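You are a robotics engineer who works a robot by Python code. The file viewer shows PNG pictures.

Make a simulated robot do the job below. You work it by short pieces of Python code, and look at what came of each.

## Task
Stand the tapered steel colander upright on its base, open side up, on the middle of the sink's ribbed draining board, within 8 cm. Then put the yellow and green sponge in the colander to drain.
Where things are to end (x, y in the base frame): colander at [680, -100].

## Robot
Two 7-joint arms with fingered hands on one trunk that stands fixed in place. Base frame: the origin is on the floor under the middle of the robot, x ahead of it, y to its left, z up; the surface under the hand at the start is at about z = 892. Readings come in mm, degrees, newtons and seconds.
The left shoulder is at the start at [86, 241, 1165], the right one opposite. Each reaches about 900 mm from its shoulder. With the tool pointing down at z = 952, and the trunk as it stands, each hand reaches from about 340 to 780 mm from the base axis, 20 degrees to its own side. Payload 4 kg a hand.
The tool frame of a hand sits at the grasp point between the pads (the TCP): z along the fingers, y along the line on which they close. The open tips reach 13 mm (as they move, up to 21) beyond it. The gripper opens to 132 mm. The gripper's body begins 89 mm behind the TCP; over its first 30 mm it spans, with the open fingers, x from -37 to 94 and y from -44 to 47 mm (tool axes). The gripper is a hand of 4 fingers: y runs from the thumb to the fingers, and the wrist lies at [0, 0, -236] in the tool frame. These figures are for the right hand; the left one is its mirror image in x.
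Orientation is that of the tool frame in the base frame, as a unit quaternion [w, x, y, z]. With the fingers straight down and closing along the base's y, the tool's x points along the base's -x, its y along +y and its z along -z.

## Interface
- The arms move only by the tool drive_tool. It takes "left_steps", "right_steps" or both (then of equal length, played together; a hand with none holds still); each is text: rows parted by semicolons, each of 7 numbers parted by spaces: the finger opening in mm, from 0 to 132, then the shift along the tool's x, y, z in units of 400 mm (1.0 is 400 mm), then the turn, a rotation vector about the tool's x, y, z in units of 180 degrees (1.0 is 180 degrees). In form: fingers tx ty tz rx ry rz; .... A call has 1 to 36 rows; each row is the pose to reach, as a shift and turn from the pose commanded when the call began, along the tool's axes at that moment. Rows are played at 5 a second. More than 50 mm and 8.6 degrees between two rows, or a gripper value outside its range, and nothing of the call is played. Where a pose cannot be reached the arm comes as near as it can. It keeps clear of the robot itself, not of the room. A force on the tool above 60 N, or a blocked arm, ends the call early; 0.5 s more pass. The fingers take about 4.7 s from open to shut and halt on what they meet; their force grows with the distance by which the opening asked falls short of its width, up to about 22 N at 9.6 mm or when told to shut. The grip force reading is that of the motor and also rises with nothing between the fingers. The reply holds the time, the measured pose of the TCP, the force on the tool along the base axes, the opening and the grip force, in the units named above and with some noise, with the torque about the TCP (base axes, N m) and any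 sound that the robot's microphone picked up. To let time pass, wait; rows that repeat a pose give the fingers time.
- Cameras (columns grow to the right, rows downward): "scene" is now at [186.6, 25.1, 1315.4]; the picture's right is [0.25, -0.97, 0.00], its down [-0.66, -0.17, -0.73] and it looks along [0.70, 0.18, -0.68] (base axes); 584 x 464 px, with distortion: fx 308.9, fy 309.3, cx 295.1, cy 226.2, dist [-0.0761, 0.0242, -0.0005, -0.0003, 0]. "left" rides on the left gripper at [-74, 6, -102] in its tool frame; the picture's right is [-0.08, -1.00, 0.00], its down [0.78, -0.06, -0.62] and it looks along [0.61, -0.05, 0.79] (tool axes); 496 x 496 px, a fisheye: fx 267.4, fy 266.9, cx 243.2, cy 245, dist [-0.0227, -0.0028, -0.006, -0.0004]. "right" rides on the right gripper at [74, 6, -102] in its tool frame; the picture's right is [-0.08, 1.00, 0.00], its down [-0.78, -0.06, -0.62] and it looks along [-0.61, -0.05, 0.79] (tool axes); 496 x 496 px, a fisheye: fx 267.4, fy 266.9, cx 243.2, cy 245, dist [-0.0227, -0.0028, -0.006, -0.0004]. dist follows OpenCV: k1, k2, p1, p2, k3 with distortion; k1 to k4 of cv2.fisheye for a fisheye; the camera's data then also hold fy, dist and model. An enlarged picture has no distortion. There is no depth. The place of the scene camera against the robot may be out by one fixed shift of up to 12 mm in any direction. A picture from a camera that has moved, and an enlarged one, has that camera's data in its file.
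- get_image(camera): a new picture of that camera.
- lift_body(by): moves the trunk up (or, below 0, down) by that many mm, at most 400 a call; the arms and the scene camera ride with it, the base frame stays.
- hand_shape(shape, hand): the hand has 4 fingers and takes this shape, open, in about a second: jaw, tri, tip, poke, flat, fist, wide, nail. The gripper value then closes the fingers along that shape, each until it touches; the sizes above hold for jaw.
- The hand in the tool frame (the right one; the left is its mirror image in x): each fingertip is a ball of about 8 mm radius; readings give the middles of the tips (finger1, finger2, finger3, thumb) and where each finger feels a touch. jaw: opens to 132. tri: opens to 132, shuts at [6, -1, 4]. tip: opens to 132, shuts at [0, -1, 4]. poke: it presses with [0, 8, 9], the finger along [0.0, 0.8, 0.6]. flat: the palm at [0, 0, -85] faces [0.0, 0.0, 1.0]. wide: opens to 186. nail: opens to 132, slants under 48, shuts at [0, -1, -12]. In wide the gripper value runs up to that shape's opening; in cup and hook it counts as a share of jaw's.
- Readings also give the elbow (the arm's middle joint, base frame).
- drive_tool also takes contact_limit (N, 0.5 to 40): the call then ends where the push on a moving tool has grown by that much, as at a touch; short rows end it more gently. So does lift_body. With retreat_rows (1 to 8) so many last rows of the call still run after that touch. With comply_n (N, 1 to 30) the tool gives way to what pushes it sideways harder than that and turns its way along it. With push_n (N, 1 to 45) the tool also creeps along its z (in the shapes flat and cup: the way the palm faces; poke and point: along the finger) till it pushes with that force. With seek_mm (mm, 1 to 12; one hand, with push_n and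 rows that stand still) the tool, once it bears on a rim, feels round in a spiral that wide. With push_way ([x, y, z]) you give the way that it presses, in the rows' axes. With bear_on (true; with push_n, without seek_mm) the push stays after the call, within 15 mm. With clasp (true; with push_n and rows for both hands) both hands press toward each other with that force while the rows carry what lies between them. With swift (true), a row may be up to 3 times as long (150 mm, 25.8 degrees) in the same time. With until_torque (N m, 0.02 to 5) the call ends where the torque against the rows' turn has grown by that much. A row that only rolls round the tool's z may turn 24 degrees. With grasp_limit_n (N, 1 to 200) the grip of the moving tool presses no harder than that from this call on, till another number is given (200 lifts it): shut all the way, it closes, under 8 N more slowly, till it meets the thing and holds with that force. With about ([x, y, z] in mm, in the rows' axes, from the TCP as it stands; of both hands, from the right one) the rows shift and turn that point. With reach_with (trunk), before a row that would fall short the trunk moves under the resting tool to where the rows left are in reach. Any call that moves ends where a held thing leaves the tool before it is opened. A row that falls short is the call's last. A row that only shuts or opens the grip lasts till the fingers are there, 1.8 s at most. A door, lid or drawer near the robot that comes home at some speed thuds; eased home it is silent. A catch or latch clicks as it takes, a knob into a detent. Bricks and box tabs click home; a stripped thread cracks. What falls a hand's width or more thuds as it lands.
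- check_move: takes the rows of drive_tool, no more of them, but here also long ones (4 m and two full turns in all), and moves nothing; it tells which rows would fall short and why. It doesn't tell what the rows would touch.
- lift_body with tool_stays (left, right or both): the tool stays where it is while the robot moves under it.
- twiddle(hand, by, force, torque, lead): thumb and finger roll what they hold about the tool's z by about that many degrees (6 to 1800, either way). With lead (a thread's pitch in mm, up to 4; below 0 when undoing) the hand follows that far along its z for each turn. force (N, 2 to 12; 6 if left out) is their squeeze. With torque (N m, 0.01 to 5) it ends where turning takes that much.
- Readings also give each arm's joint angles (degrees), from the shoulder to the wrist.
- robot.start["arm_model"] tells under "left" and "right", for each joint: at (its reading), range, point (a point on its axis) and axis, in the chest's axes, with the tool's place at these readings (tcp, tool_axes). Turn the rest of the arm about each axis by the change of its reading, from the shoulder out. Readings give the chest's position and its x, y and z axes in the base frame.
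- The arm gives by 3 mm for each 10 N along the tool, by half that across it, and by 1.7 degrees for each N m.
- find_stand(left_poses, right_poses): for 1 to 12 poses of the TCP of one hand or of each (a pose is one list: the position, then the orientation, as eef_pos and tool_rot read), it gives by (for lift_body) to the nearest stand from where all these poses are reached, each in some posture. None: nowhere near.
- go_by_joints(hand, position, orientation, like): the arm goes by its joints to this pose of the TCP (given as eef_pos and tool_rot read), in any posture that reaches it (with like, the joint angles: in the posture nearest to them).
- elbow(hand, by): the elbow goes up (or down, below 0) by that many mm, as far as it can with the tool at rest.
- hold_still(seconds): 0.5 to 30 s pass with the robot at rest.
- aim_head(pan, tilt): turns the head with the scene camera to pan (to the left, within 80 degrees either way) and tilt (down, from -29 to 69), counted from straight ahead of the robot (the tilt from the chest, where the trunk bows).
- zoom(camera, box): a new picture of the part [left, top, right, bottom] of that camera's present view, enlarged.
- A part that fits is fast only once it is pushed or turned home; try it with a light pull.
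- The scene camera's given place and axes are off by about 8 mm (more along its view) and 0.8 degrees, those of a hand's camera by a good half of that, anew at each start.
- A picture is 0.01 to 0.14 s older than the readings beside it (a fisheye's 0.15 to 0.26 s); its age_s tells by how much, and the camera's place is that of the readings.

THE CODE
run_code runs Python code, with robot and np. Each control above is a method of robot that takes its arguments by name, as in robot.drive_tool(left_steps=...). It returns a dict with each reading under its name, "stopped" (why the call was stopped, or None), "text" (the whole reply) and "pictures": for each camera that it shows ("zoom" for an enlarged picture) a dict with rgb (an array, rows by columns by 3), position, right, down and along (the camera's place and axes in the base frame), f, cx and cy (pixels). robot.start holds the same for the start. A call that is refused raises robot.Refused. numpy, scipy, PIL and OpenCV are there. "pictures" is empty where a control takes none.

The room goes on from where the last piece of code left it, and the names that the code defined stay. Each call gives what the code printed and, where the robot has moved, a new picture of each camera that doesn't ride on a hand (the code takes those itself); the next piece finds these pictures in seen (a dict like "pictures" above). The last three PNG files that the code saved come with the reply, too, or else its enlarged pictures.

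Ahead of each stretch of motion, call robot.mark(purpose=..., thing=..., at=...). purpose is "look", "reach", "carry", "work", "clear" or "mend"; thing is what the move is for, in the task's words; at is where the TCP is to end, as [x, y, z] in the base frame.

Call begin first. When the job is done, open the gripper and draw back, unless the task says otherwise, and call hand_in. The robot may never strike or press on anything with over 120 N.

Request:
begin()

```text
The code runs in /workdir/runs/start0.
clock: 0.0
left_eef_pos: [462.1, 457.4, 1115.8]
left_tool_rot: [0.0, 0.0, 1.0, 0.0]
left_ft_force: [0.2, -0.7, -0.1]
left_torque: [-0.01, -0.03, 0.02]
left_gripper_width: 131.4
left_grip_force: 0.0
left_shape: jaw
left_fingertips: [[-23.5, 73.9, 5.1], [0.8, 73.6, 5.2], [23.3, 74.3, 4.8], [-0.9, -75.7, 4.0]]
left_joint angles: [168.0, 4.4, -33.4, 99.7, 8.4, -61.5, 53.0]
left_elbow: [227.2, 283.8, 1476.1]
right_eef_pos: [540.9, -16.2, 1185.1]
right_tool_rot: [0.0, 0.0, 1.0, 0.0]
right_ft_force: [1.1, -0.4, 0.0]
right_torque: [-0.02, 0.0, -0.01]
right_gripper_width: 132.0
right_grip_force: 0.1
right_shape: jaw
right_fingertips: [[22.8, 73.9, 5.3], [-0.2, 73.7, 4.4], [-22.9, 73.9, 4.5], [-0.3, -75.1, 3.5]]
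right_joint angles: [156.5, -3.3, 37.9, 72.3, -16.5, -80.7, -52.5]
right_elbow: [284.7, -202.8, 1443.5]
trunk travel left (down, up): [-179.0, 172.0]
chest position: [65.4, 0.1, 1168.1]
chest axes: [[0.9904, 0.0, -0.138], [0.0, 1.0, 0.0], [0.138, 0.0, 0.9904]]
head pan, tilt: [14.7, 43.2]
at 0 s; pictures: scene
```

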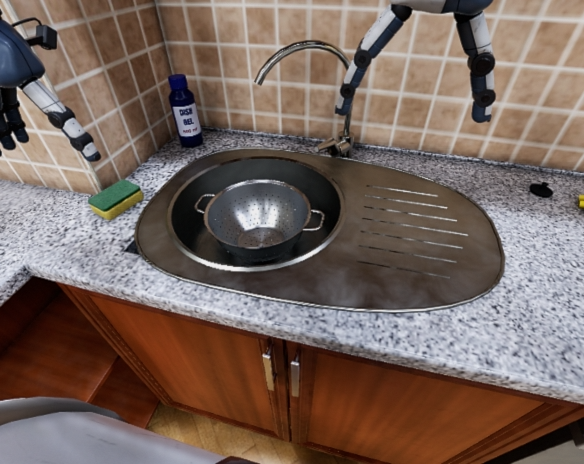

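```python
from PIL import Image
import cv2, json
print(robot.start.keys())
p=robot.start['pictures']['scene']
print({k:v for k,v in p.items() if k!='rgb'})
z=robot.zoom(camera='scene',box=[170,140,350,285])
print(z['text'])
Z1=z['pictures']['zoom']
print({k:v for k,v in Z1.items() if k!='rgb'},Z1['rgb'].shape)
Image.fromarray(Z1['rgb']).save('z1.png')
L0=robot.get_image(camera='left')['pictures']['left']
R0=robot.get_image(camera='right')['pictures']['right']
for n,q in (('l0',L0),('r0',R0)):
    print({k:v for k,v in q.items() if k!='rgb'})
    Image.fromarray(q['rgb']).resize((992,992),Image.LANCZOS).save(n+'.png')
print(robot.start['arm_model'])
```

```text
dict_keys(['stopped', 'text', 'clock', 'left_eef_pos', 'left_tool_rot', 'left_ft_force', 'left_torque', 'left_gripper_width', 'left_grip_force', 'left_shape', 'left_fingertips', 'left_joint angles', 'left_elbow', 'right_eef_pos', 'right_tool_rot', 'right_ft_force', 'right_torque', 'right_gripper_width', 'right_grip_force', 'right_shape', 'right_fingertips', 'right_joint angles', 'right_elbow', 'trunk travel left (down, up)', 'chest position', 'chest axes', 'head pan, tilt', 'pictures', 'arm_model'])
{'position': array([ 186.6,   25.1, 1315.4]), 'right': array([ 0.2536, -0.9673,  0.    ]), 'down': array([-0.6624, -0.1736, -0.7287]), 'along': array([ 0.7049,  0.1848, -0.6848]), 'f': 308.9, 'cx': 295.1, 'cy': 226.2, 'fy': 309.3, 'dist': array([-0.0761,  0.0242, -0.0005, -0.0003,  0.    ]), 'model': 'radial', 'age_s': 0.034}
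3.14 times; it has an f, cx and cy of its own
{'position': array([ 186.6,   25.1, 1315.4]), 'right': array([ 0.2536, -0.9673,  0.    ]), 'down': array([-0.6624, -0.1736, -0.7287]), 'along': array([ 0.7049,  0.1848, -0.6848]), 'f': 970.2, 'cx': 404.8, 'cy': 274.7, 'age_s': 0.034} (462, 584, 3)
{'position': array([ 536.6,  462. , 1218.5]), 'right': array([ 0.0771, -0.997 , -0.    ]), 'down': array([-0.7848, -0.0607,  0.6167]), 'along': array([-0.6148, -0.0475, -0.7872]), 'f': 267.4, 'cx': 243.2, 'cy': 245.0, 'fy': 266.9, 'dist': array([-0.0227, -0.0028, -0.006 , -0.0004]), 'model': 'fisheye', 'age_s': 0.214}
{'position': array([ 468.1,   -9.5, 1288.5]), 'right': array([ 7.610e-02,  9.971e-01, -5.000e-04]), 'down': array([ 0.7859, -0.0596,  0.6156]), 'along': array([ 0.6137, -0.0473, -0.788 ]), 'f': 267.4, 'cx': 243.2, 'cy': 245.0, 'fy': 266.9, 'dist': array([-0.0227, -0.0028, -0.006 , -0.0004]), 'model': 'fisheye', 'age_s': 0.185}
{'left': {'at': [167.96, 4.39, -33.42, 99.67, 8.39, -61.47, 53.03], 'range': [[-66.0, 170.0], [-23.0, 147.0], [-147.0, 147.0], [2.0, 144.0], [-164.0, 164.0], [-115.0, 115.0], [-172.0, 172.0]], 'point': [[20.0, 170.2, 0.0], [20.0, 241.2, 0.0], [41.4, 249.1, 100.4], [115.9, 284.1, 328.1], [203.5, 342.8, 318.1], [367.4, 456.7, 237.1], [375.0, 456.7, 182.6]], 'axis': [[0.0, -1.0, 0.0], [-0.978, 0.0, 0.2086], [-0.2079, -0.0765, -0.9751], [-0.552, 0.8322, 0.0524], [-0.7611, -0.5285, 0.3761], [0.5957, -0.7989, 0.0831], [-0.1381, 0.0, 0.9904]], 'slides': [False, False, False, False, False, False, False], 'tcp': [400.1, 456.7, 3.0], 'tool_axes': [[-0.9904, -0.0001, -0.1381], [-0.0001, 1.0, 0.0], [0.1381, 0.0, -0.9904]]}, 'right': {'at': [156.53, -3.33, 37.86, 72.28, -16.52, -80.7, -52.46], 'range': [[-66.0, 170.0], [-23.0, 147.0], [-147.0, 147.0], [2.0, 144.0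], [-164.0, 164.0], [-115.0, 115.0], [-172.0, 172.0]], 'point': [[20.0, -170.2, 0.0], [20.0, -241.2, 0.0], [60.9, -235.2, 94.3], [178.0, -202.6, 303.7], [263.8, -145.7, 328.2], [435.6, -16.1, 317.0], [443.2, -16.1, 262.6]], 'axis': [[0.0, -1.0, 0.0], [0.9173, 0.0, -0.3982], [0.3975, 0.058, 0.9158], [-0.5812, 0.7882, 0.2024], [0.7973, 0.6013, -0.0519], [0.6035, -0.7929, 0.0841], [0.1382, 0.0001, -0.9904]], 'slides': [False, False, False, False, False, False, False], 'tcp': [468.2, -16.1, 83.0], 'tool_axes': [[-0.9904, 0.0, -0.1382], [0.0, 1.0, 0.0001], [0.1382, 0.0001, -0.9904]]}}
at 0 s; pictures: z1.png, l0.png, r0.png
```

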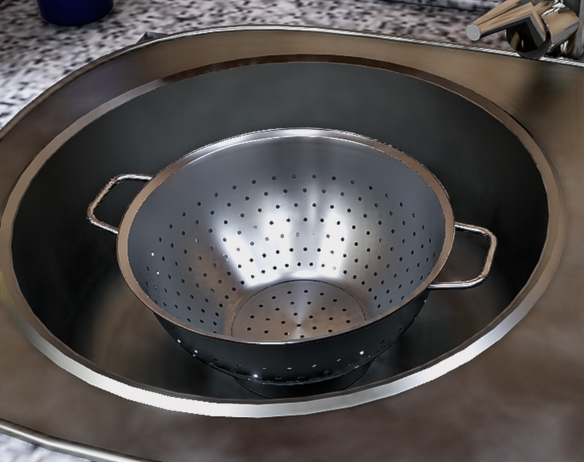

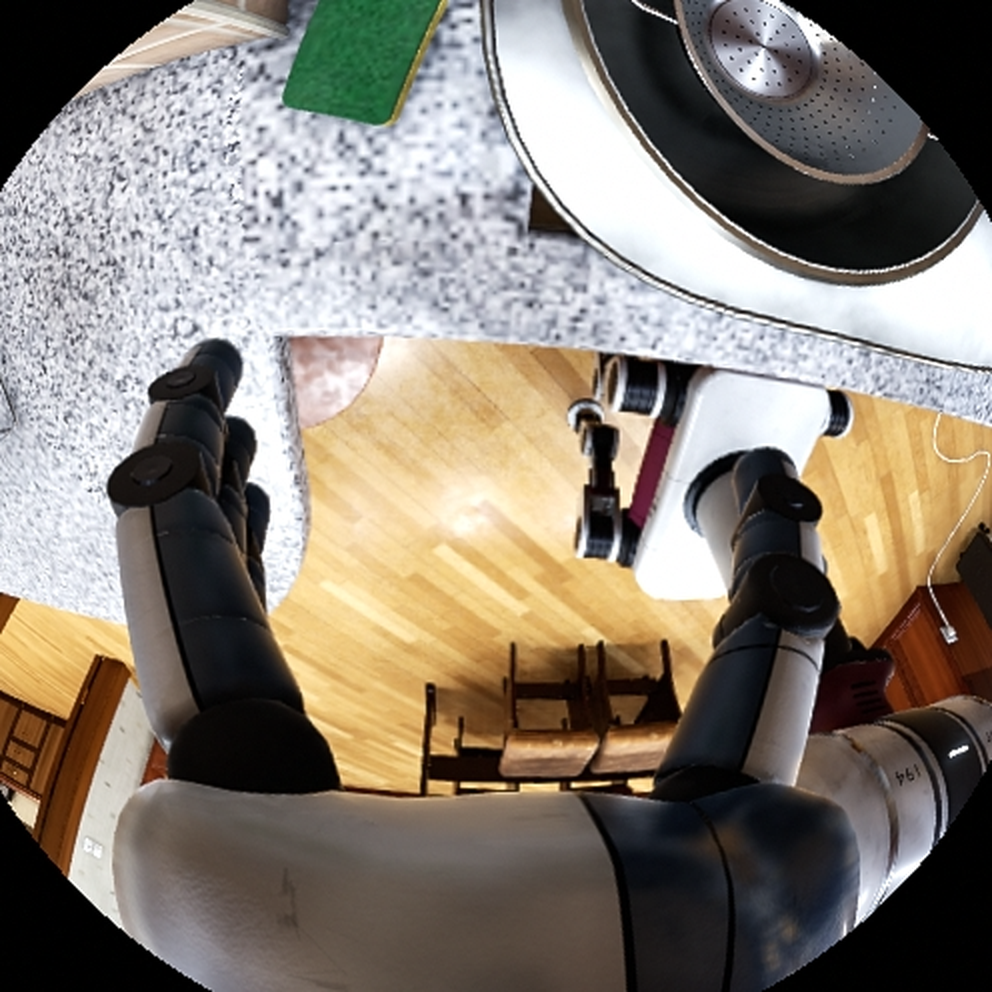

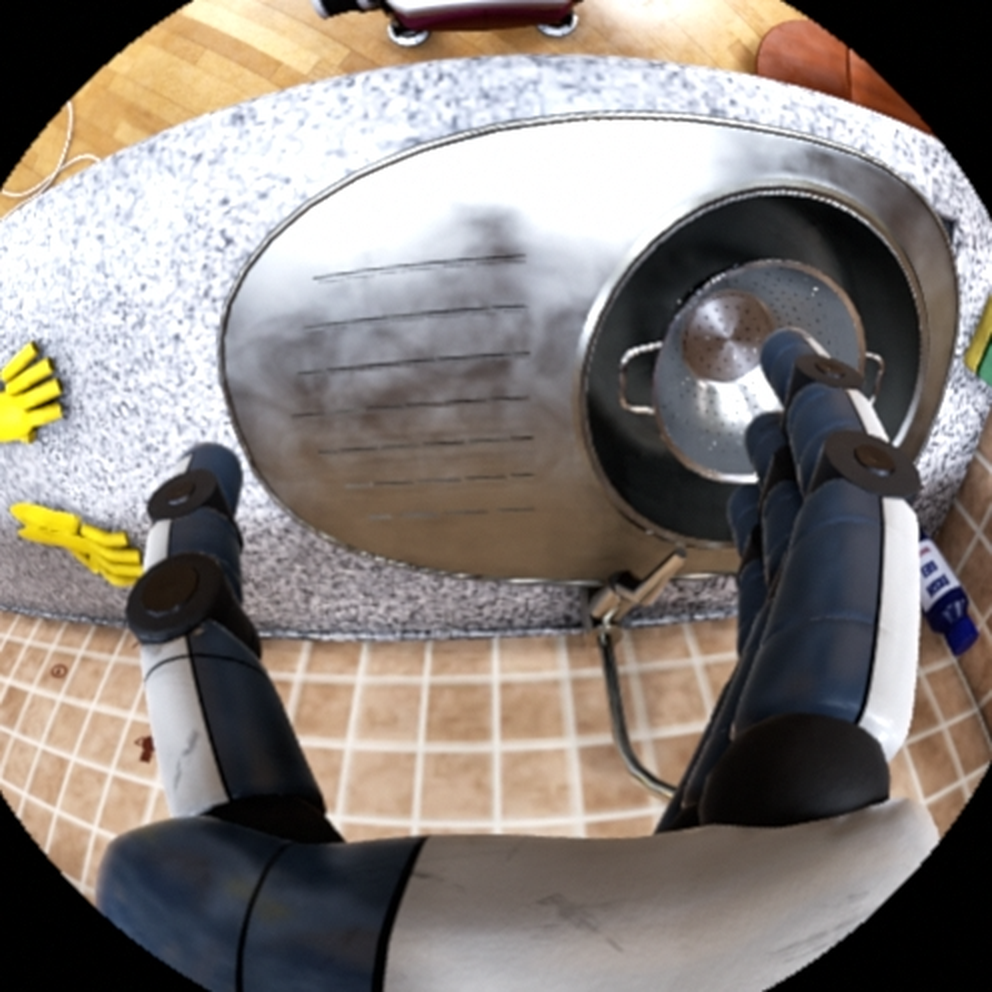

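```python
def ray(c,u,v):
    fx=c['f']; fy=c.get('fy',fx)
    K=np.array([[fx,0,c['cx']],[0,fy,c['cy']],[0,0,1.]])
    pt=np.array([[[u,v]]],float)
    m=c.get('model')
    if m=='fisheye': n=cv2.fisheye.undistortPoints(pt,K,np.array(c['dist'],float))[0,0]
    elif m=='radial': n=cv2.undistortPoints(pt,K,np.array(c['dist'],float))[0,0]
    else: n=np.array([(u-c['cx'])/fx,(v-c['cy'])/fy])
    d=n[0]*np.array(c['right'])+n[1]*np.array(c['down'])+np.array(c['along'])
    return np.array(c['position'],float),d/np.linalg.norm(d)
def atz(c,u,v,z):
    o,d=ray(c,u,v); return o+d*(z-o[2])/d[2]
def proj(c,P):
    P=np.atleast_2d(P).astype(float)-np.array(c['position'])
    Q=np.stack([P@np.array(c['right']),P@np.array(c['down']),P@np.array(c['along'])],1)
    fx=c['f']; fy=c.get('fy',fx)
    K=np.array([[fx,0,c['cx']],[0,fy,c['cy']],[0,0,1.]])
    m=c.get('model')
    if m=='fisheye': return cv2.fisheye.projectPoints(Q[None],np.zeros(3),np.zeros(3),K,np.array(c['dist'],float))[0][0]
    if m=='radial': return cv2.projectPoints(Q,np.zeros(3),np.zeros(3),K,np.array(c['dist'],float))[0][:,0]
    return np.stack([Q[:,0]/Q[:,2]*fx+c['cx'],Q[:,1]/Q[:,2]*fy+c['cy']],1)
def tri(*obs):
    A=np.zeros((3,3));b=np.zeros(3);rs=[]
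    for c,u,v in obs:
        o,d=ray(c,u,v);M=np.eye(3)-np.outer(d,d);A+=M;b+=M@o;rs.append((o,M))
    X=np.linalg.solve(A,b)
    return X,[round(float(np.linalg.norm(M@(X-o))),1) for o,M in rs]
def save(q,name,s=2):
    Image.fromarray(q['rgb']).resize((int(q['rgb'].shape[1]*s),int(q['rgb'].shape[0]*s)),Image.LANCZOS).save(name)
np.set_printoptions(precision=1,suppress=True)
S0=robot.start['pictures']['scene']
ZR=robot.zoom(camera='right',box=[290,100,460,270])['pictures']['zoom']
ZL=robot.zoom(camera='left',box=[300,0,480,150])['pictures']['zoom']
save(Z1,'z1.png');save(ZR,'zr.png');save(ZL,'zl.png')
for q in (ZR,ZL): print({k:v for k,v in q.items() if k!='rgb'},q['rgb'].shape)
```

```text
{'position': array([ 468.1,   -9.5, 1288.5]), 'right': array([ 0.1,  1. , -0. ]), 'down': array([ 0.8, -0.1,  0.6]), 'along': array([ 0.6, -0. , -0.8]), 'f': 434.2, 'cx': -77.2, 'cy': 412.4, 'age_s': 0.185} (496, 496, 3)
{'position': array([ 536.6,  462. , 1218.5]), 'right': array([ 0.1, -1. , -0. ]), 'down': array([-0.8, -0.1,  0.6]), 'along': array([-0.6, -0. , -0.8]), 'f': 258.6, 'cx': -58.8, 'cy': 554.4, 'age_s': 0.214} (496, 496, 3)
at 0 s; pictures: z1.png, zr.png, zl.png
```

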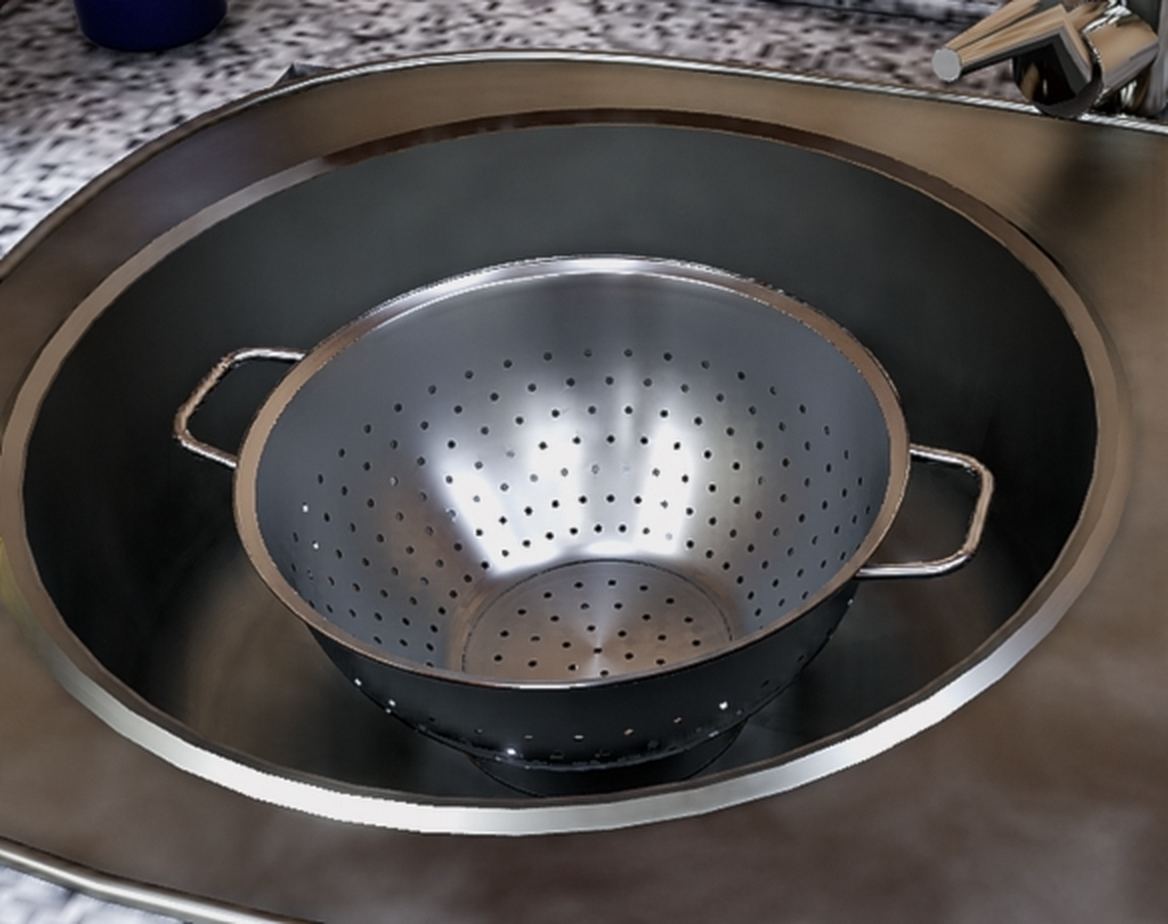

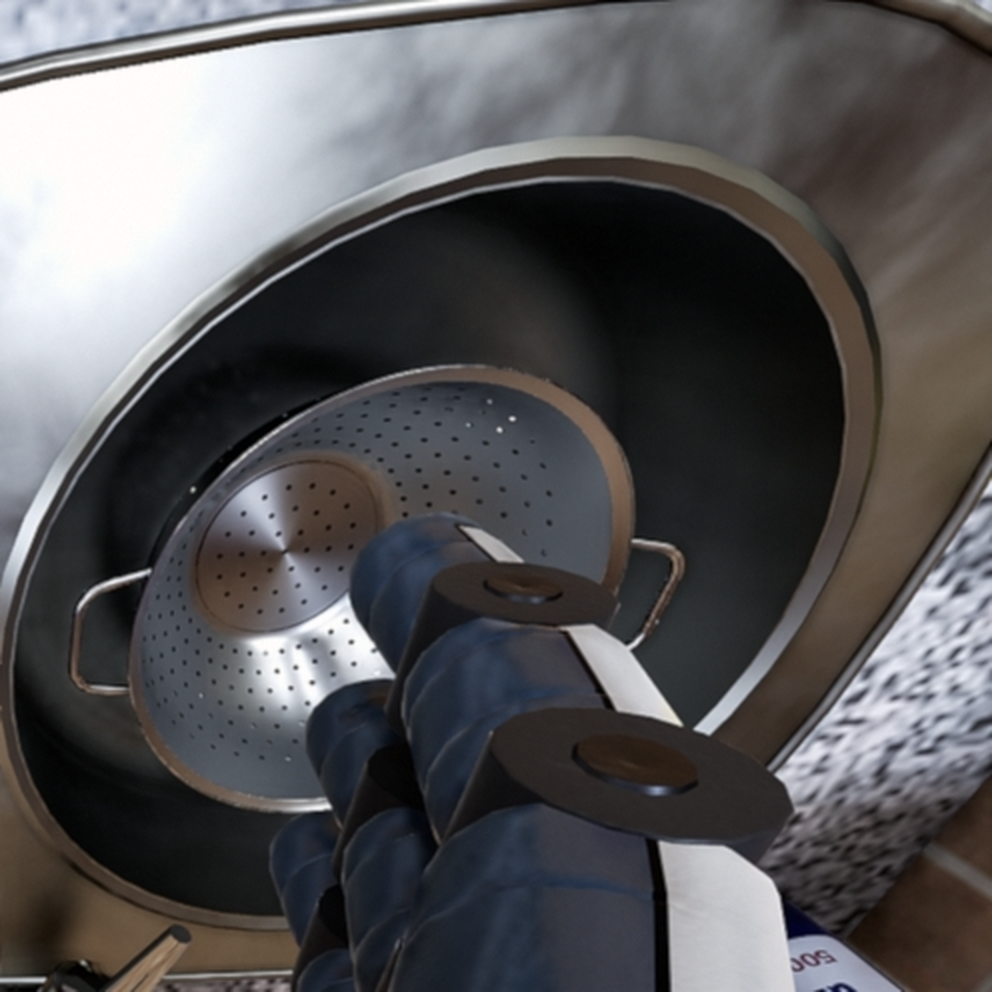

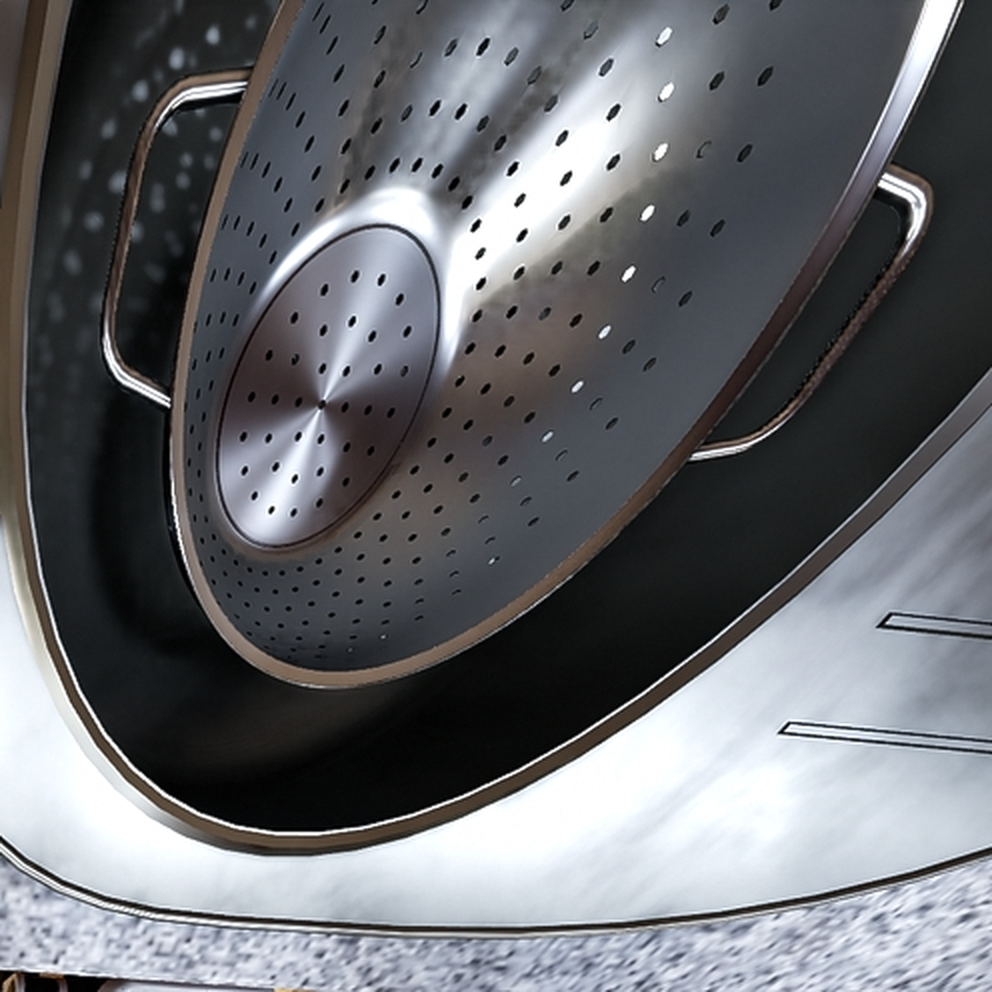

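```python
from scipy.optimize import least_squares
def h(c,u,v): return (c,(u-0.5)/2,(v-0.5)/2)
print('base centre',tri(h(Z1,598,651),h(ZR,286,553),h(ZL,322,405)))
print('base centre LR',tri(h(ZR,286,553),h(ZL,322,405)))
print('R handle near root',tri(h(Z1,860,573),h(ZR,149,574),h(ZL,692,456)))
print('R handle far root',tri(h(Z1,911,450),h(ZR,130,690),h(ZL,884,180)))
print('L handle near root',tri(h(Z1,237,463),h(ZR,632,543),h(ZL,170,403)))
print('L handle far root',tri(h(Z1,304,356),h(ZL,248,86)))
rimS=[(234,500),(246,440),(304,358),(400,296),(500,266),(600,255),(700,264),(800,302),(880,370),(910,450),(895,520),(860,575),(800,622),(700,668),(560,688),(450,680),(350,646),(280,596),(245,545)]
rimR=[(130,660),(148,575),(200,495),(280,425),(360,383),(450,365),(530,374),(600,420),(630,480),(634,540),(140,725),(180,778),(240,806),(300,811)]
rimL=[(283,0),(250,80),(200,240),(172,400),(178,530),(215,630),(270,676),(330,687),(420,672),(520,615),(620,535),(700,450),(800,315),(890,165),(965,10)]
def fit(sets):
    def res(x):
        r=[]
        for c,ps in sets:
            for u,v in ps:
                P=atz(*h(c,u,v),x[2]); r.append(np.hypot(*(P[:2]-x[:2]))-x[3])
        return r
    s=least_squares(res,[650,200,860,100]); return s.x,np.std(s.fun)
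print(fit([(Z1,rimS),(ZR,rimR),(ZL,rimL)]))
print(fit([(ZR,rimR),(ZL,rimL)]))
print(fit([(Z1,rimS),(ZL,rimL)]))
print(fit([(Z1,rimS),(ZR,rimR)]))
bS=[(22,490),(50,380),(150,275),(300,185),(450,138),(600,123),(750,135),(900,180),(1020,260),(1090,370),(1095,460),(1050,560),(950,665),(800,750),(650,792),(500,798),(350,780),(200,722),(80,630)]
bR=[(15,680),(35,570),(100,460),(200,355),(330,250),(450,200),(580,181),(700,200),(790,260),(840,360),(840,470),(800,590),(700,725),(250,915),(130,880),(50,810)]
bL=[(65,0),(35,250),(25,480),(55,640),(130,770),(220,822),(320,831),(450,797),(600,715),(750,605),(900,465)]
print('bowl',fit([(Z1,bS),(ZR,bR),(ZL,bL)]),fit([(ZR,bR),(ZL,bL)]))
ZT=robot.zoom(camera='scene',box=[230,20,390,170])['pictures']['zoom']
ZS=robot.zoom(camera='scene',box=[65,155,165,235])['pictures']['zoom']
ZLS=robot.zoom(camera='left',box=[120,0,250,100])['pictures']['zoom']
save(ZT,'zt.png');save(ZS,'zs.png');save(ZLS,'zls.png')
```

```text
base centre (array([679.3, 239.8, 768.5]), [4.8, 4.2, 2.1])
base centre LR (array([679.6, 240.2, 774.2]), [1.1, 1.1])
R handle near root (array([644.4, 126.4, 870.9]), [4.9, 2.2, 3.4])
R handle far root (array([707.6, 124. , 872.8]), [4.3, 3.1, 2.1])
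L handle near root (array([642.8, 353.7, 872. ]), [5.4, 5.5, 1.8])
L handle far root (array([704.6, 355.1, 870.5]), [4.2, 4.2])
(array([677.6, 238.5, 871.9, 118.5]), np.float64(2.7029059450080646))
(array([679.4, 239.8, 876. , 118.8]), np.float64(0.8272357964892632))
(array([676.3, 237.7, 871.5, 118.2]), np.float64(1.8988999524868317))
(array([684.3, 244.2, 863.2, 120.8]), np.float64(2.2004224986327143))
bowl (array([678.4, 241.1, 893.8, 181.7]), np.float64(3.5165841442621155)) (array([680.7, 242.4, 898.6, 182.1]), np.float64(1.5759261581963186))
at 0 s; pictures: zt.png, zs.png, zls.png
```

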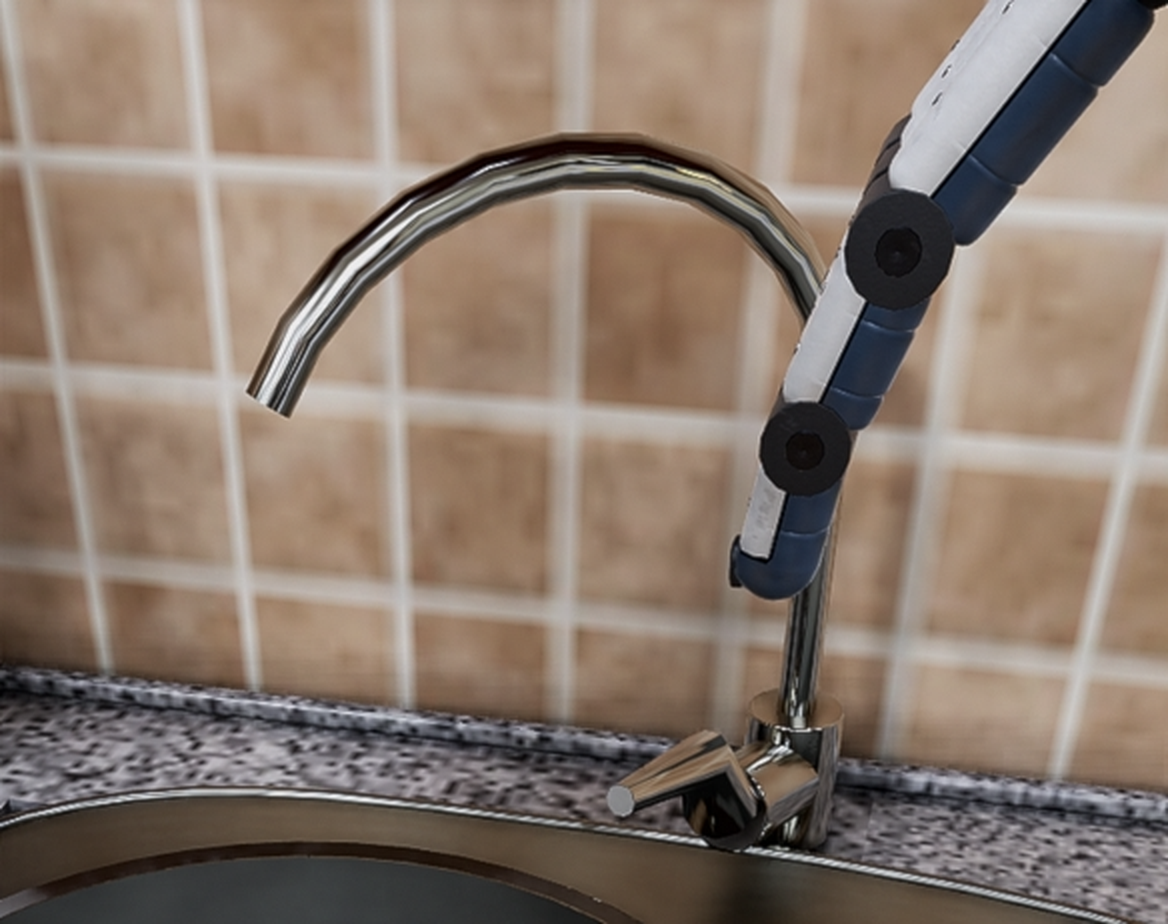

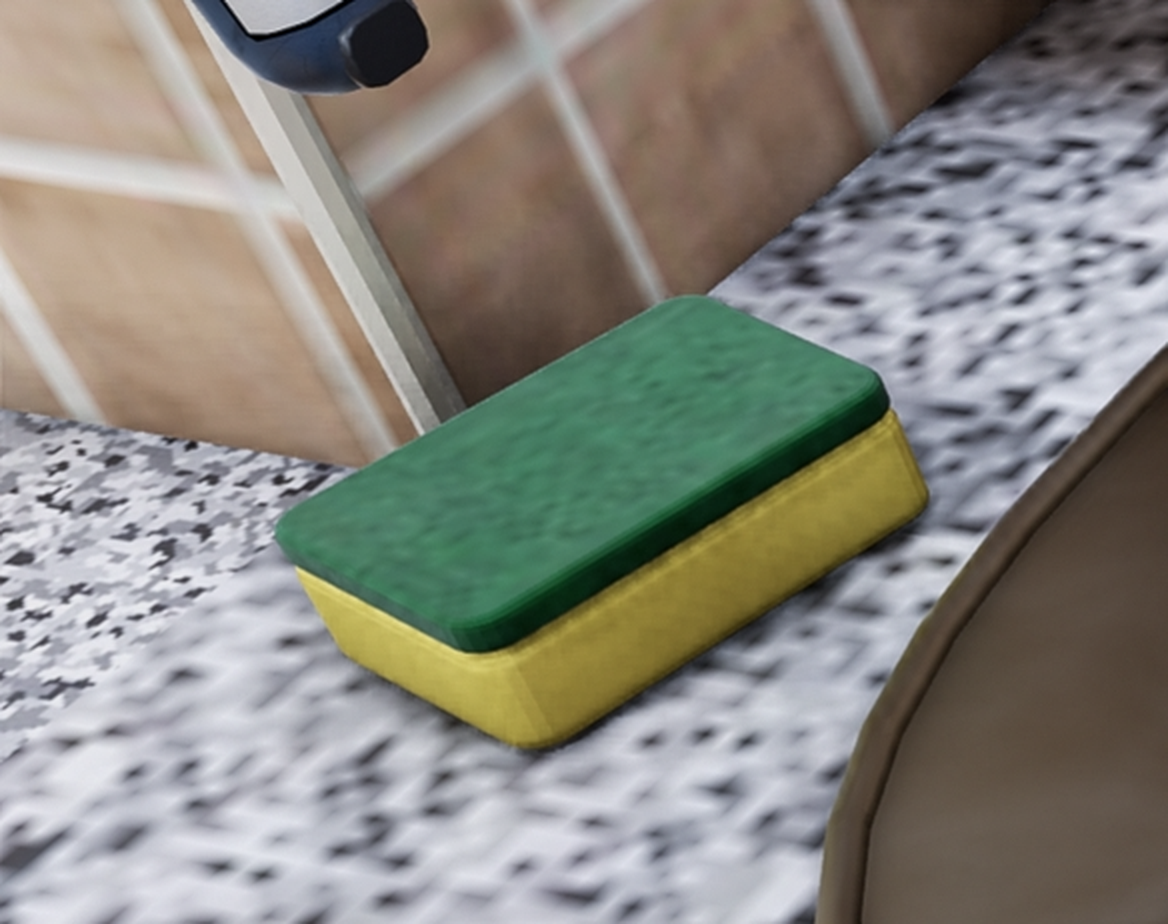

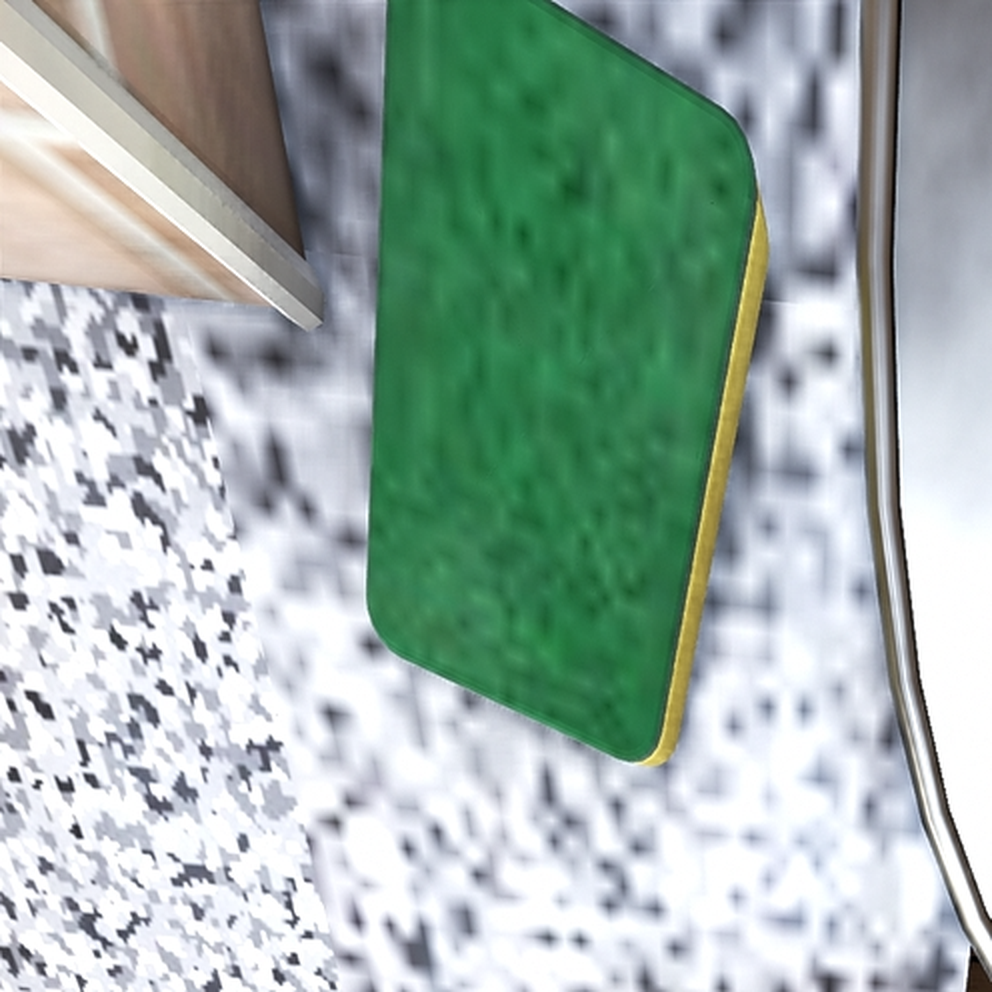

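```python
print('sp near-left',tri(h(ZS,279,528),h(ZLS,377,638)))
print('sp near-right',tri(h(ZS,470,624),h(ZLS,645,755)))
print('sp far-right',tri(h(ZS,876,378),h(ZLS,738,128)))
print('wall corner',atz(*h(ZLS,318,326),892),atz(*h(ZLS,260,0),892),atz(*h(ZLS,0,280),892))
for z in (920,925,930):
    print(z,[atz(*h(ZS,u,v),z)[:2] for u,v in [(279,528),(470,624),(876,378),(690,296)]])
    print(z,[atz(*h(ZLS,u,v),z)[:2] for u,v in [(367,640),(658,775),(765,133),(387,0),(550,0)]])
print('ribs',[atz(R0,u/2,v/2,895)[:2] for u,v in [(314,278),(524,257),(293,415),(528,398),(366,519),(535,508)]])
print('rib z',tri(h(R0,524,257),h(ZL,785,728)),tri(h(R0,525,307),h(ZL,884,620)))
print('tap base',atz(*h(ZT,790,840),895), tri(h(ZT,796,712),h(R0,604,628)))
print('lever tip',tri(h(ZT,620,800),h(ZR,180,935)))
ZRT=robot.zoom(camera='right',box=[270,260,390,420])['pictures']['zoom']
save(ZRT,'zrt.png')
for x in (700,740,780,820):
    o,d=ray(*h(ZT,270,405)); print(o+d*(x-o[0])/d[0])
```

```text
sp near-left (array([559.2, 575.2, 920.1]), [1.3, 1.3])
sp near-right (array([543.2, 517.6, 922.2]), [2.1, 2.1])
sp far-right (array([630.4, 495.2, 920.8]), [2.2, 2.2])
wall corner [610.1 586.  892. ] [648.7 586.3 892. ] [611.2 650.3 892. ]
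920 [array([558.6, 576.6]), array([543.7, 521.8]), array([629.2, 496.9]), array([644.4, 551.6])]
920 [array([559.7, 576.6]), array([541.5, 513.8]), array([632.4, 489.3]), array([640.8, 553.9]), array([642.9, 526.1])]
925 [array([553.9, 569.6]), array([539.2, 515.6]), array([623.6, 491. ]), array([638.6, 544.9])]
925 [array([559.3, 574.7]), array([541.4, 512.9]), array([630.8, 488.8]), array([639. , 552.4]), array([641.1, 525. ])]
930 [array([549.1, 562.6]), array([534.7, 509.3]), array([618., 485.]), array([632.8, 538.3])]
930 [array([558.9, 572.8]), array([541.3, 512. ]), array([629.2, 488.4]), array([637.3, 550.8]), array([639.3, 523.9])]
ribs [array([ 557.9, -149.5]), array([559.5,  11. ]), array([ 677.5, -197.4]), array([680.1,   8.8]), array([ 802.1, -155.4]), array([800.1,  11.8])]
rib z (array([560.5,  10.5, 896.1]), [1.6, 1.6]) (array([600.7,   9.3, 894.8]), [1.3, 1.3])
tap base [915.   78.8 895. ] (array([932.4,  82.8, 946.2]), [1.9, 1.9])
lever tip (array([801.1, 137. , 968.9]), [1.2, 1.2])
[ 700.   225.8 1136.1]
[ 740.   241.5 1122.1]
[ 780.   257.1 1108.1]
[ 820.   272.7 1094.2]
at 0 s; pictures: zrt.png
```

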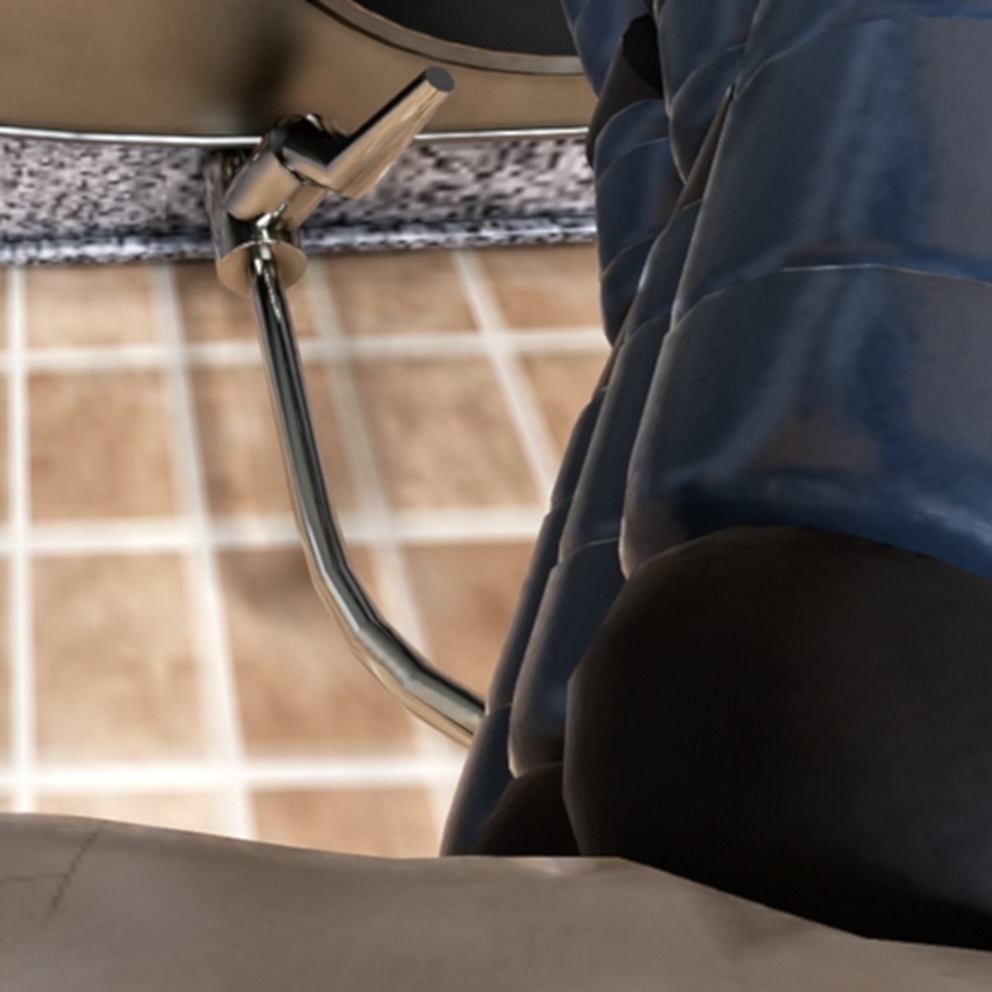

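```python
C=np.array([679.4,239.8])
rings=[[(775,2),(765,75),(745,152),(717,228),(685,298),(649,364),(611,423),(573,476),(533,521),(494,561),(456,592),(420,617),(384,636),(350,650)],
[(717,78),(704,150),(684,218),(658,285),(629,346),(596,404),(561,455),(526,498),(491,535),(456,571)],
[(665,35),(667,90),(660,152),(647,212),(628,273),(604,331),(577,386),(547,437),(517,481),(485,520),(452,552)],
[(606,66),(614,110),(614,162),(607,214),(593,268),(576,320),(555,370),(530,417),(503,460)],
[(552,103),(562,137),(566,178),(566,222),(557,268),(541,313),(528,356)],
[(398,166),(418,164),(438,170),(453,184),(467,202),(476,226),(480,253),(481,283),(477,316),(470,348),(459,382),(447,413),(432,442),(415,469),(397,495),(379,517)]]
for ps in rings:
    s=least_squares(lambda x:[np.hypot(*(atz(*h(ZL,u,v),x[0])[:2]-C))-x[1] for u,v in ps],[830,90]); print(s.x,np.std(s.fun))
inn=[(303,0),(268,80),(215,240),(186,400),(190,530),(225,620),(275,662),(330,671),(420,655),(520,597),(610,518),(690,430),(785,300),(870,145),(928,0)]
print('inner rim',np.array([np.hypot(*(atz(*h(ZL,u,v),876)[:2]-C)) for u,v in inn]))
# tap plane
B=np.array([932.4,82.8])
for ang in (135,140,145,150,155):
    n=np.array([-np.sin(np.radians(ang)),np.cos(np.radians(ang)),0])
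    def onp(c,u,v):
        o,d=ray(*h(c,u,v)); P=o+d*((np.r_[B,0]-o)@n)/(d@n); return np.array([np.hypot(*(P[:2]-B)),P[2]])
    print(ang,'S',[onp(ZT,*q) for q in [(815,290),(760,215),(680,170),(590,160),(450,200),(350,275),(270,405)]])
    print('    R',[onp(ZRT,*q) for q in [(330,570),(365,635),(415,685),(475,722)]])
ZH=robot.zoom(camera='scene',box=[320,0,520,135])['pictures']['zoom']
save(ZH,'zh.png')
```

```text
[837.8 104.4] 0.24037919926115958
[830.2  97.3] 0.3973607177965598
[815.9  95.4] 0.2998978253339674
[806.6  88. ] 0.1495277452632187
[799.6  78.2] 0.7346673623292304
[778.1  64.3] 0.3195102272685022
inner rim [111.9 112.  112.2 113.2 114.4 115.  114.4 112.2 111.6 109.8 108.4 108.2
 108.5 107.9 107.2]
135 S [array([  17.6, 1117.4]), array([  46. , 1145.3]), array([  81.5, 1163.1]), array([ 117.6, 1169.9]), array([ 170.1, 1164.5]), array([ 206.7, 1147.7]), array([ 237.8, 1113.6])]
    R [array([   1.7, 1092.9]), array([   7. , 1117.8]), array([  21.8, 1137.5]), array([  39.9, 1152.7])]
140 S [array([  19.1, 1118. ]), array([  49.5, 1146.6]), array([  87.2, 1165.1]), array([ 125.2, 1172.7]), array([ 179.5, 1168.7]), array([ 216.9, 1153.3]), array([ 248.2, 1121.3])]
    R [array([   1.8, 1092.8]), array([   7.4, 1118.1]), array([  23.2, 1138.3]), array([  42.2, 1154. ])]
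145 S [array([  20.9, 1118.6]), array([  54.1, 1148.1]), array([  94.6, 1167.5]), array([ 134.9, 1175.9]), array([ 191.6, 1173.3]), array([ 229.9, 1159.5]), array([ 261.7, 1129.8])]
    R [array([   2. , 1092.7]), array([   8. , 1118.4]), array([  24.9, 1139.2]), array([  45. , 1155.4])]
150 S [array([  23.4, 1119.5]), array([  60.1, 1150. ]), array([ 104.2, 1170.3]), array([ 147.4, 1179.7]), array([ 207. , 1178.7]), array([ 246.6, 1166.6]), array([ 278.9, 1139.3])]
    R [array([   2.1, 1092.6]), array([   8.7, 1118.8]), array([  27.1, 1140.2]), array([  48.7, 1157.1])]
155 S [array([  26.8, 1120.6]), array([  68.2, 1152.3]), array([ 117.1, 1173.8]), array([ 163.9, 1184.3]), array([ 227.1, 1185.1]), array([ 268.1, 1174.8]), array([ 301. , 1150.2])]
    R [array([   2.4, 1092.5]), array([   9.7, 1119.3]), array([  29.9, 1141.5]), array([  53.5, 1159. ])]
at 0 s; pictures: zh.png
```

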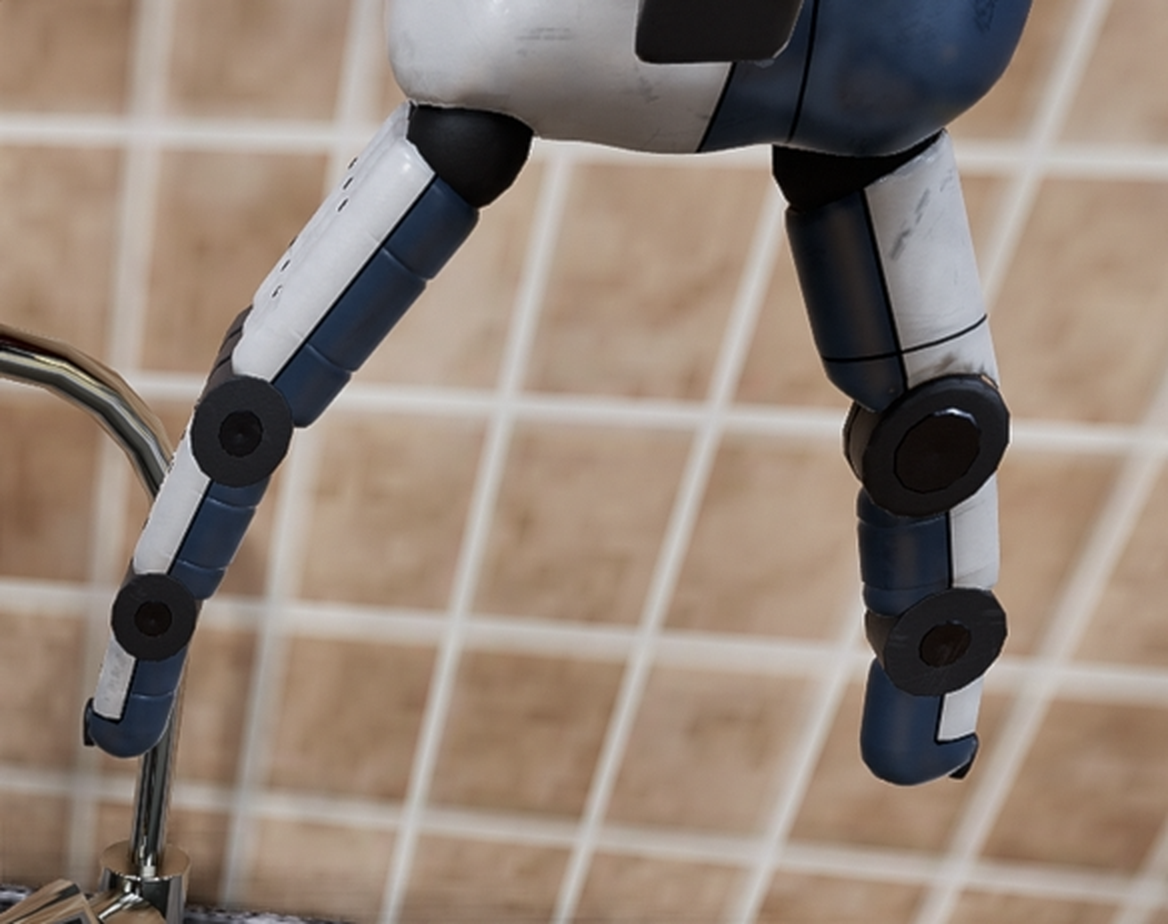

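```python
from scipy.spatial.transform import Rotation as Rot, Slerp
def atx(c,u,v,x):
    o,d=ray(*h(c,u,v)); return o+d*(x-o[0])/d[0]
T=np.array(robot.start['right_eef_pos'])
for n,u,v,x in [('mcp',470,145,518),('pip',240,432,508),('dip',152,618,509),('tip',128,715,518),('t0',860,140,541),('t1',937,448,529),('t2',946,645,531),('ttip',912,735,541)]:
    P=atx(ZH,u,v,x)-T; print(n,P[1].round(1),(-P[2]).round(1))
def q2R(q): return Rot.from_quat([q[1],q[2],q[3],q[0]])
def R2q(R): 
    q=R.as_quat(); return [float(q[3]),float(q[0]),float(q[1]),float(q[2])]
Rdown=q2R([0,0,1,0])
def graspR(az,lean):
    # az: azimuth of rim point from the centre; tool y inward, tool z leaning inward
    o=np.array([np.cos(np.radians(az)),np.sin(np.radians(az)),0]); l=np.radians(lean)
    z=-o*np.sin(l)+np.array([0,0,-1])*np.cos(l); y=-o*np.cos(l)+np.array([0,0,1])*np.sin(l)
    return Rot.from_matrix(np.stack([np.cross(y,z),y,z],1)),o
cmd={'right':(np.array(robot.start['right_eef_pos']),Rdown),'left':(np.array(robot.start['left_eef_pos']),Rdown)}
def rows(hand,poses):
    p0,R0_=cmd[hand]; out=[]
    for g,p,R in poses:
        t=R0_.inv().apply(np.array(p)-p0)/400; r=(R0_.inv()*R).as_rotvec()/np.pi
        out.append('%.1f '%g+' '.join('%.5f'%a for a in np.r_[t,r]))
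    return '; '.join(out)
for az in (-135,-150,-180):
    R,o=graspR(az,15)
    G=np.r_[C,0]+o*105+[0,0,845]
    ps=[(45,G-R.apply([0,0,90]),R),(45,G,R),(0,G+[0,0,175],R),(0,G+[0,-340,175],R),(0,G+[0,-340,135],R)]
    print(az,G,robot.check_move(right_steps=rows('right',ps))['text'])
```

```text
mcp 31.7 -89.2
pip 59.9 -50.1
dip 71.2 -18.4
tip 74.5 3.4
t0 -27.5 -88.9
t1 -52.2 -49.7
t2 -66.5 -18.5
ttip -70.4 1.3
-135 [605.2 165.6 845. ] every row is in reach
right fingertips at the last pose, as now bent (base frame): [[641.0, -107.0, 995.0], [657.0, -123.0, 995.0], [673.0, -139.0, 995.0], [555.0, -225.0, 957.0]]
-150 [588.5 187.3 845. ] every row is in reach
right fingertips at the last pose, as now bent (base frame): [[640.0, -96.0, 995.0], [652.0, -116.0, 995.0], [663.0, -136.0, 995.0], [527.0, -188.0, 957.0]]
-180 [574.4 239.8 845. ] right hand would fall short: row 1, 2, 3, 4 (row 1: the arm would meet the robot's body; short by 76.0 mm and 20.0 degrees; another posture of the arm reaches the last pose; with reach_with the robot looks for a place from which the rows are in reach)
right fingertips at the last pose, as now bent (base frame): [[647.0, -77.0, 995.0], [647.0, -100.0, 995.0], [647.0, -123.0, 995.0], [503.0, -100.0, 957.0]]
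at 0 s; pictures: scene
```

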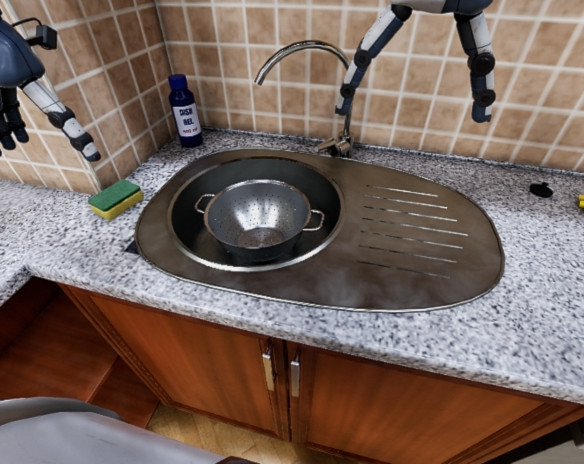

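```python
AZ={'right':-123,'left':123}; LEAN=10
GR={};GP={}
for hd in AZ:
    R,o=graspR(AZ[hd],LEAN); GR[hd]=R; GP[hd]=np.r_[C,0]+o*108+[0,0,854]
def ease(n,a=0.25):
    t=np.linspace(0,1,2001); v=np.minimum(1,np.minimum(t,1-t)/a); s=np.cumsum(v); s/=s[-1]
    return np.interp(np.arange(1,n+1)/n,t,s)
def bez(P,s):
    P=[np.array(p,float) for p in P]
    t=np.linspace(0,1,400)[:,None]; Q=[p[None]+0*t for p in P]
    while len(Q)>1: Q=[a*(1-t)+b*t for a,b in zip(Q[:-1],Q[1:])]
    Q=Q[0]; L=np.r_[0,np.cumsum(np.linalg.norm(np.diff(Q,axis=0),axis=1))]
    if L[-1]<1e-6: return np.repeat(Q[:1],len(s),0)
    return np.stack([np.interp(s*L[-1],L,Q[:,i]) for i in range(3)],1)
def path(hd,ctrl,R1,g0,g1,n,a=0.25,gf=0.85):
    p0,R0_=cmd[hd]; s=ease(n,a); P=bez([p0]+list(ctrl),s)
    rv=(R0_.inv()*R1).as_rotvec()
    return [(g0+(g1-g0)*min(1,(i+1)/n/gf),P[i],R0_*Rot.from_rotvec(rv*s[i])) for i in range(n)]
def stepmax(hd,ps):
    q=[(0,)+cmd[hd]]+ps
    return max(np.linalg.norm(b[1]-a[1]) for a,b in zip(q,q[1:])),max(np.degrees((a[2].inv()*b[2]).magnitude()) for a,b in zip(q,q[1:]))
def drive(pl,**kw):
    r=robot.drive_tool(**{hd+'_steps':rows(hd,ps) for hd,ps in pl.items()},**kw)
    for hd,ps in pl.items():
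        if r['stopped'] is None: cmd[hd]=(np.array(ps[-1][1]),ps[-1][2])
        else: cmd[hd]=(np.array(r[hd+'_eef_pos']),q2R(r[hd+'_tool_rot']))
        print(hd,'err',np.array(r[hd+'_eef_pos'])-ps[-1][1],round(np.degrees((ps[-1][2].inv()*q2R(r[hd+'_tool_rot'])).magnitude()),2))
    print(r['text']); return r
PRE={hd:GP[hd]-GR[hd].apply([0,0,85]) for hd in AZ}
pl={hd:path(hd,[PRE[hd]-GR[hd].apply([0,0,110]),PRE[hd]],GR[hd],132,42,23,a=0.2) for hd in AZ}
for hd in AZ: print(hd,GP[hd],PRE[hd],stepmax(hd,pl[hd]))
ext=lambda hd:[(42,GP[hd],GR[hd])]+[(0,GP[hd]+d,GR[hd]) for d in ([0,0,80],[0,0,165],[-15,-80,172],[-20,-170,172],[-10,-260,172],[0,-340,165],[0,-340,130])]
print(robot.check_move(**{hd+'_steps':rows(hd,pl[hd]+ext(hd)) for hd in AZ})['text'])
```

```text
right [620.6 149.2 854. ] [612.5 136.8 937.7] (np.float64(16.54589387629796), np.float64(1.8718221412371068))
left [620.6 330.4 854. ] [612.5 342.8 937.7] (np.float64(14.751983089229272), np.float64(7.996149129805709))
every row is in reach
left fingertips at the last pose, as now bent (base frame): [[642.0, -85.0, 992.0], [661.0, -72.0, 992.0], [681.0, -60.0, 992.0], [581.0, 52.0, 967.0]]
right fingertips at the last pose, as now bent (base frame): [[642.0, -116.0, 992.0], [661.0, -129.0, 992.0], [680.0, -141.0, 992.0], [581.0, -252.0, 968.0]]
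at 0 s; pictures: scene
```

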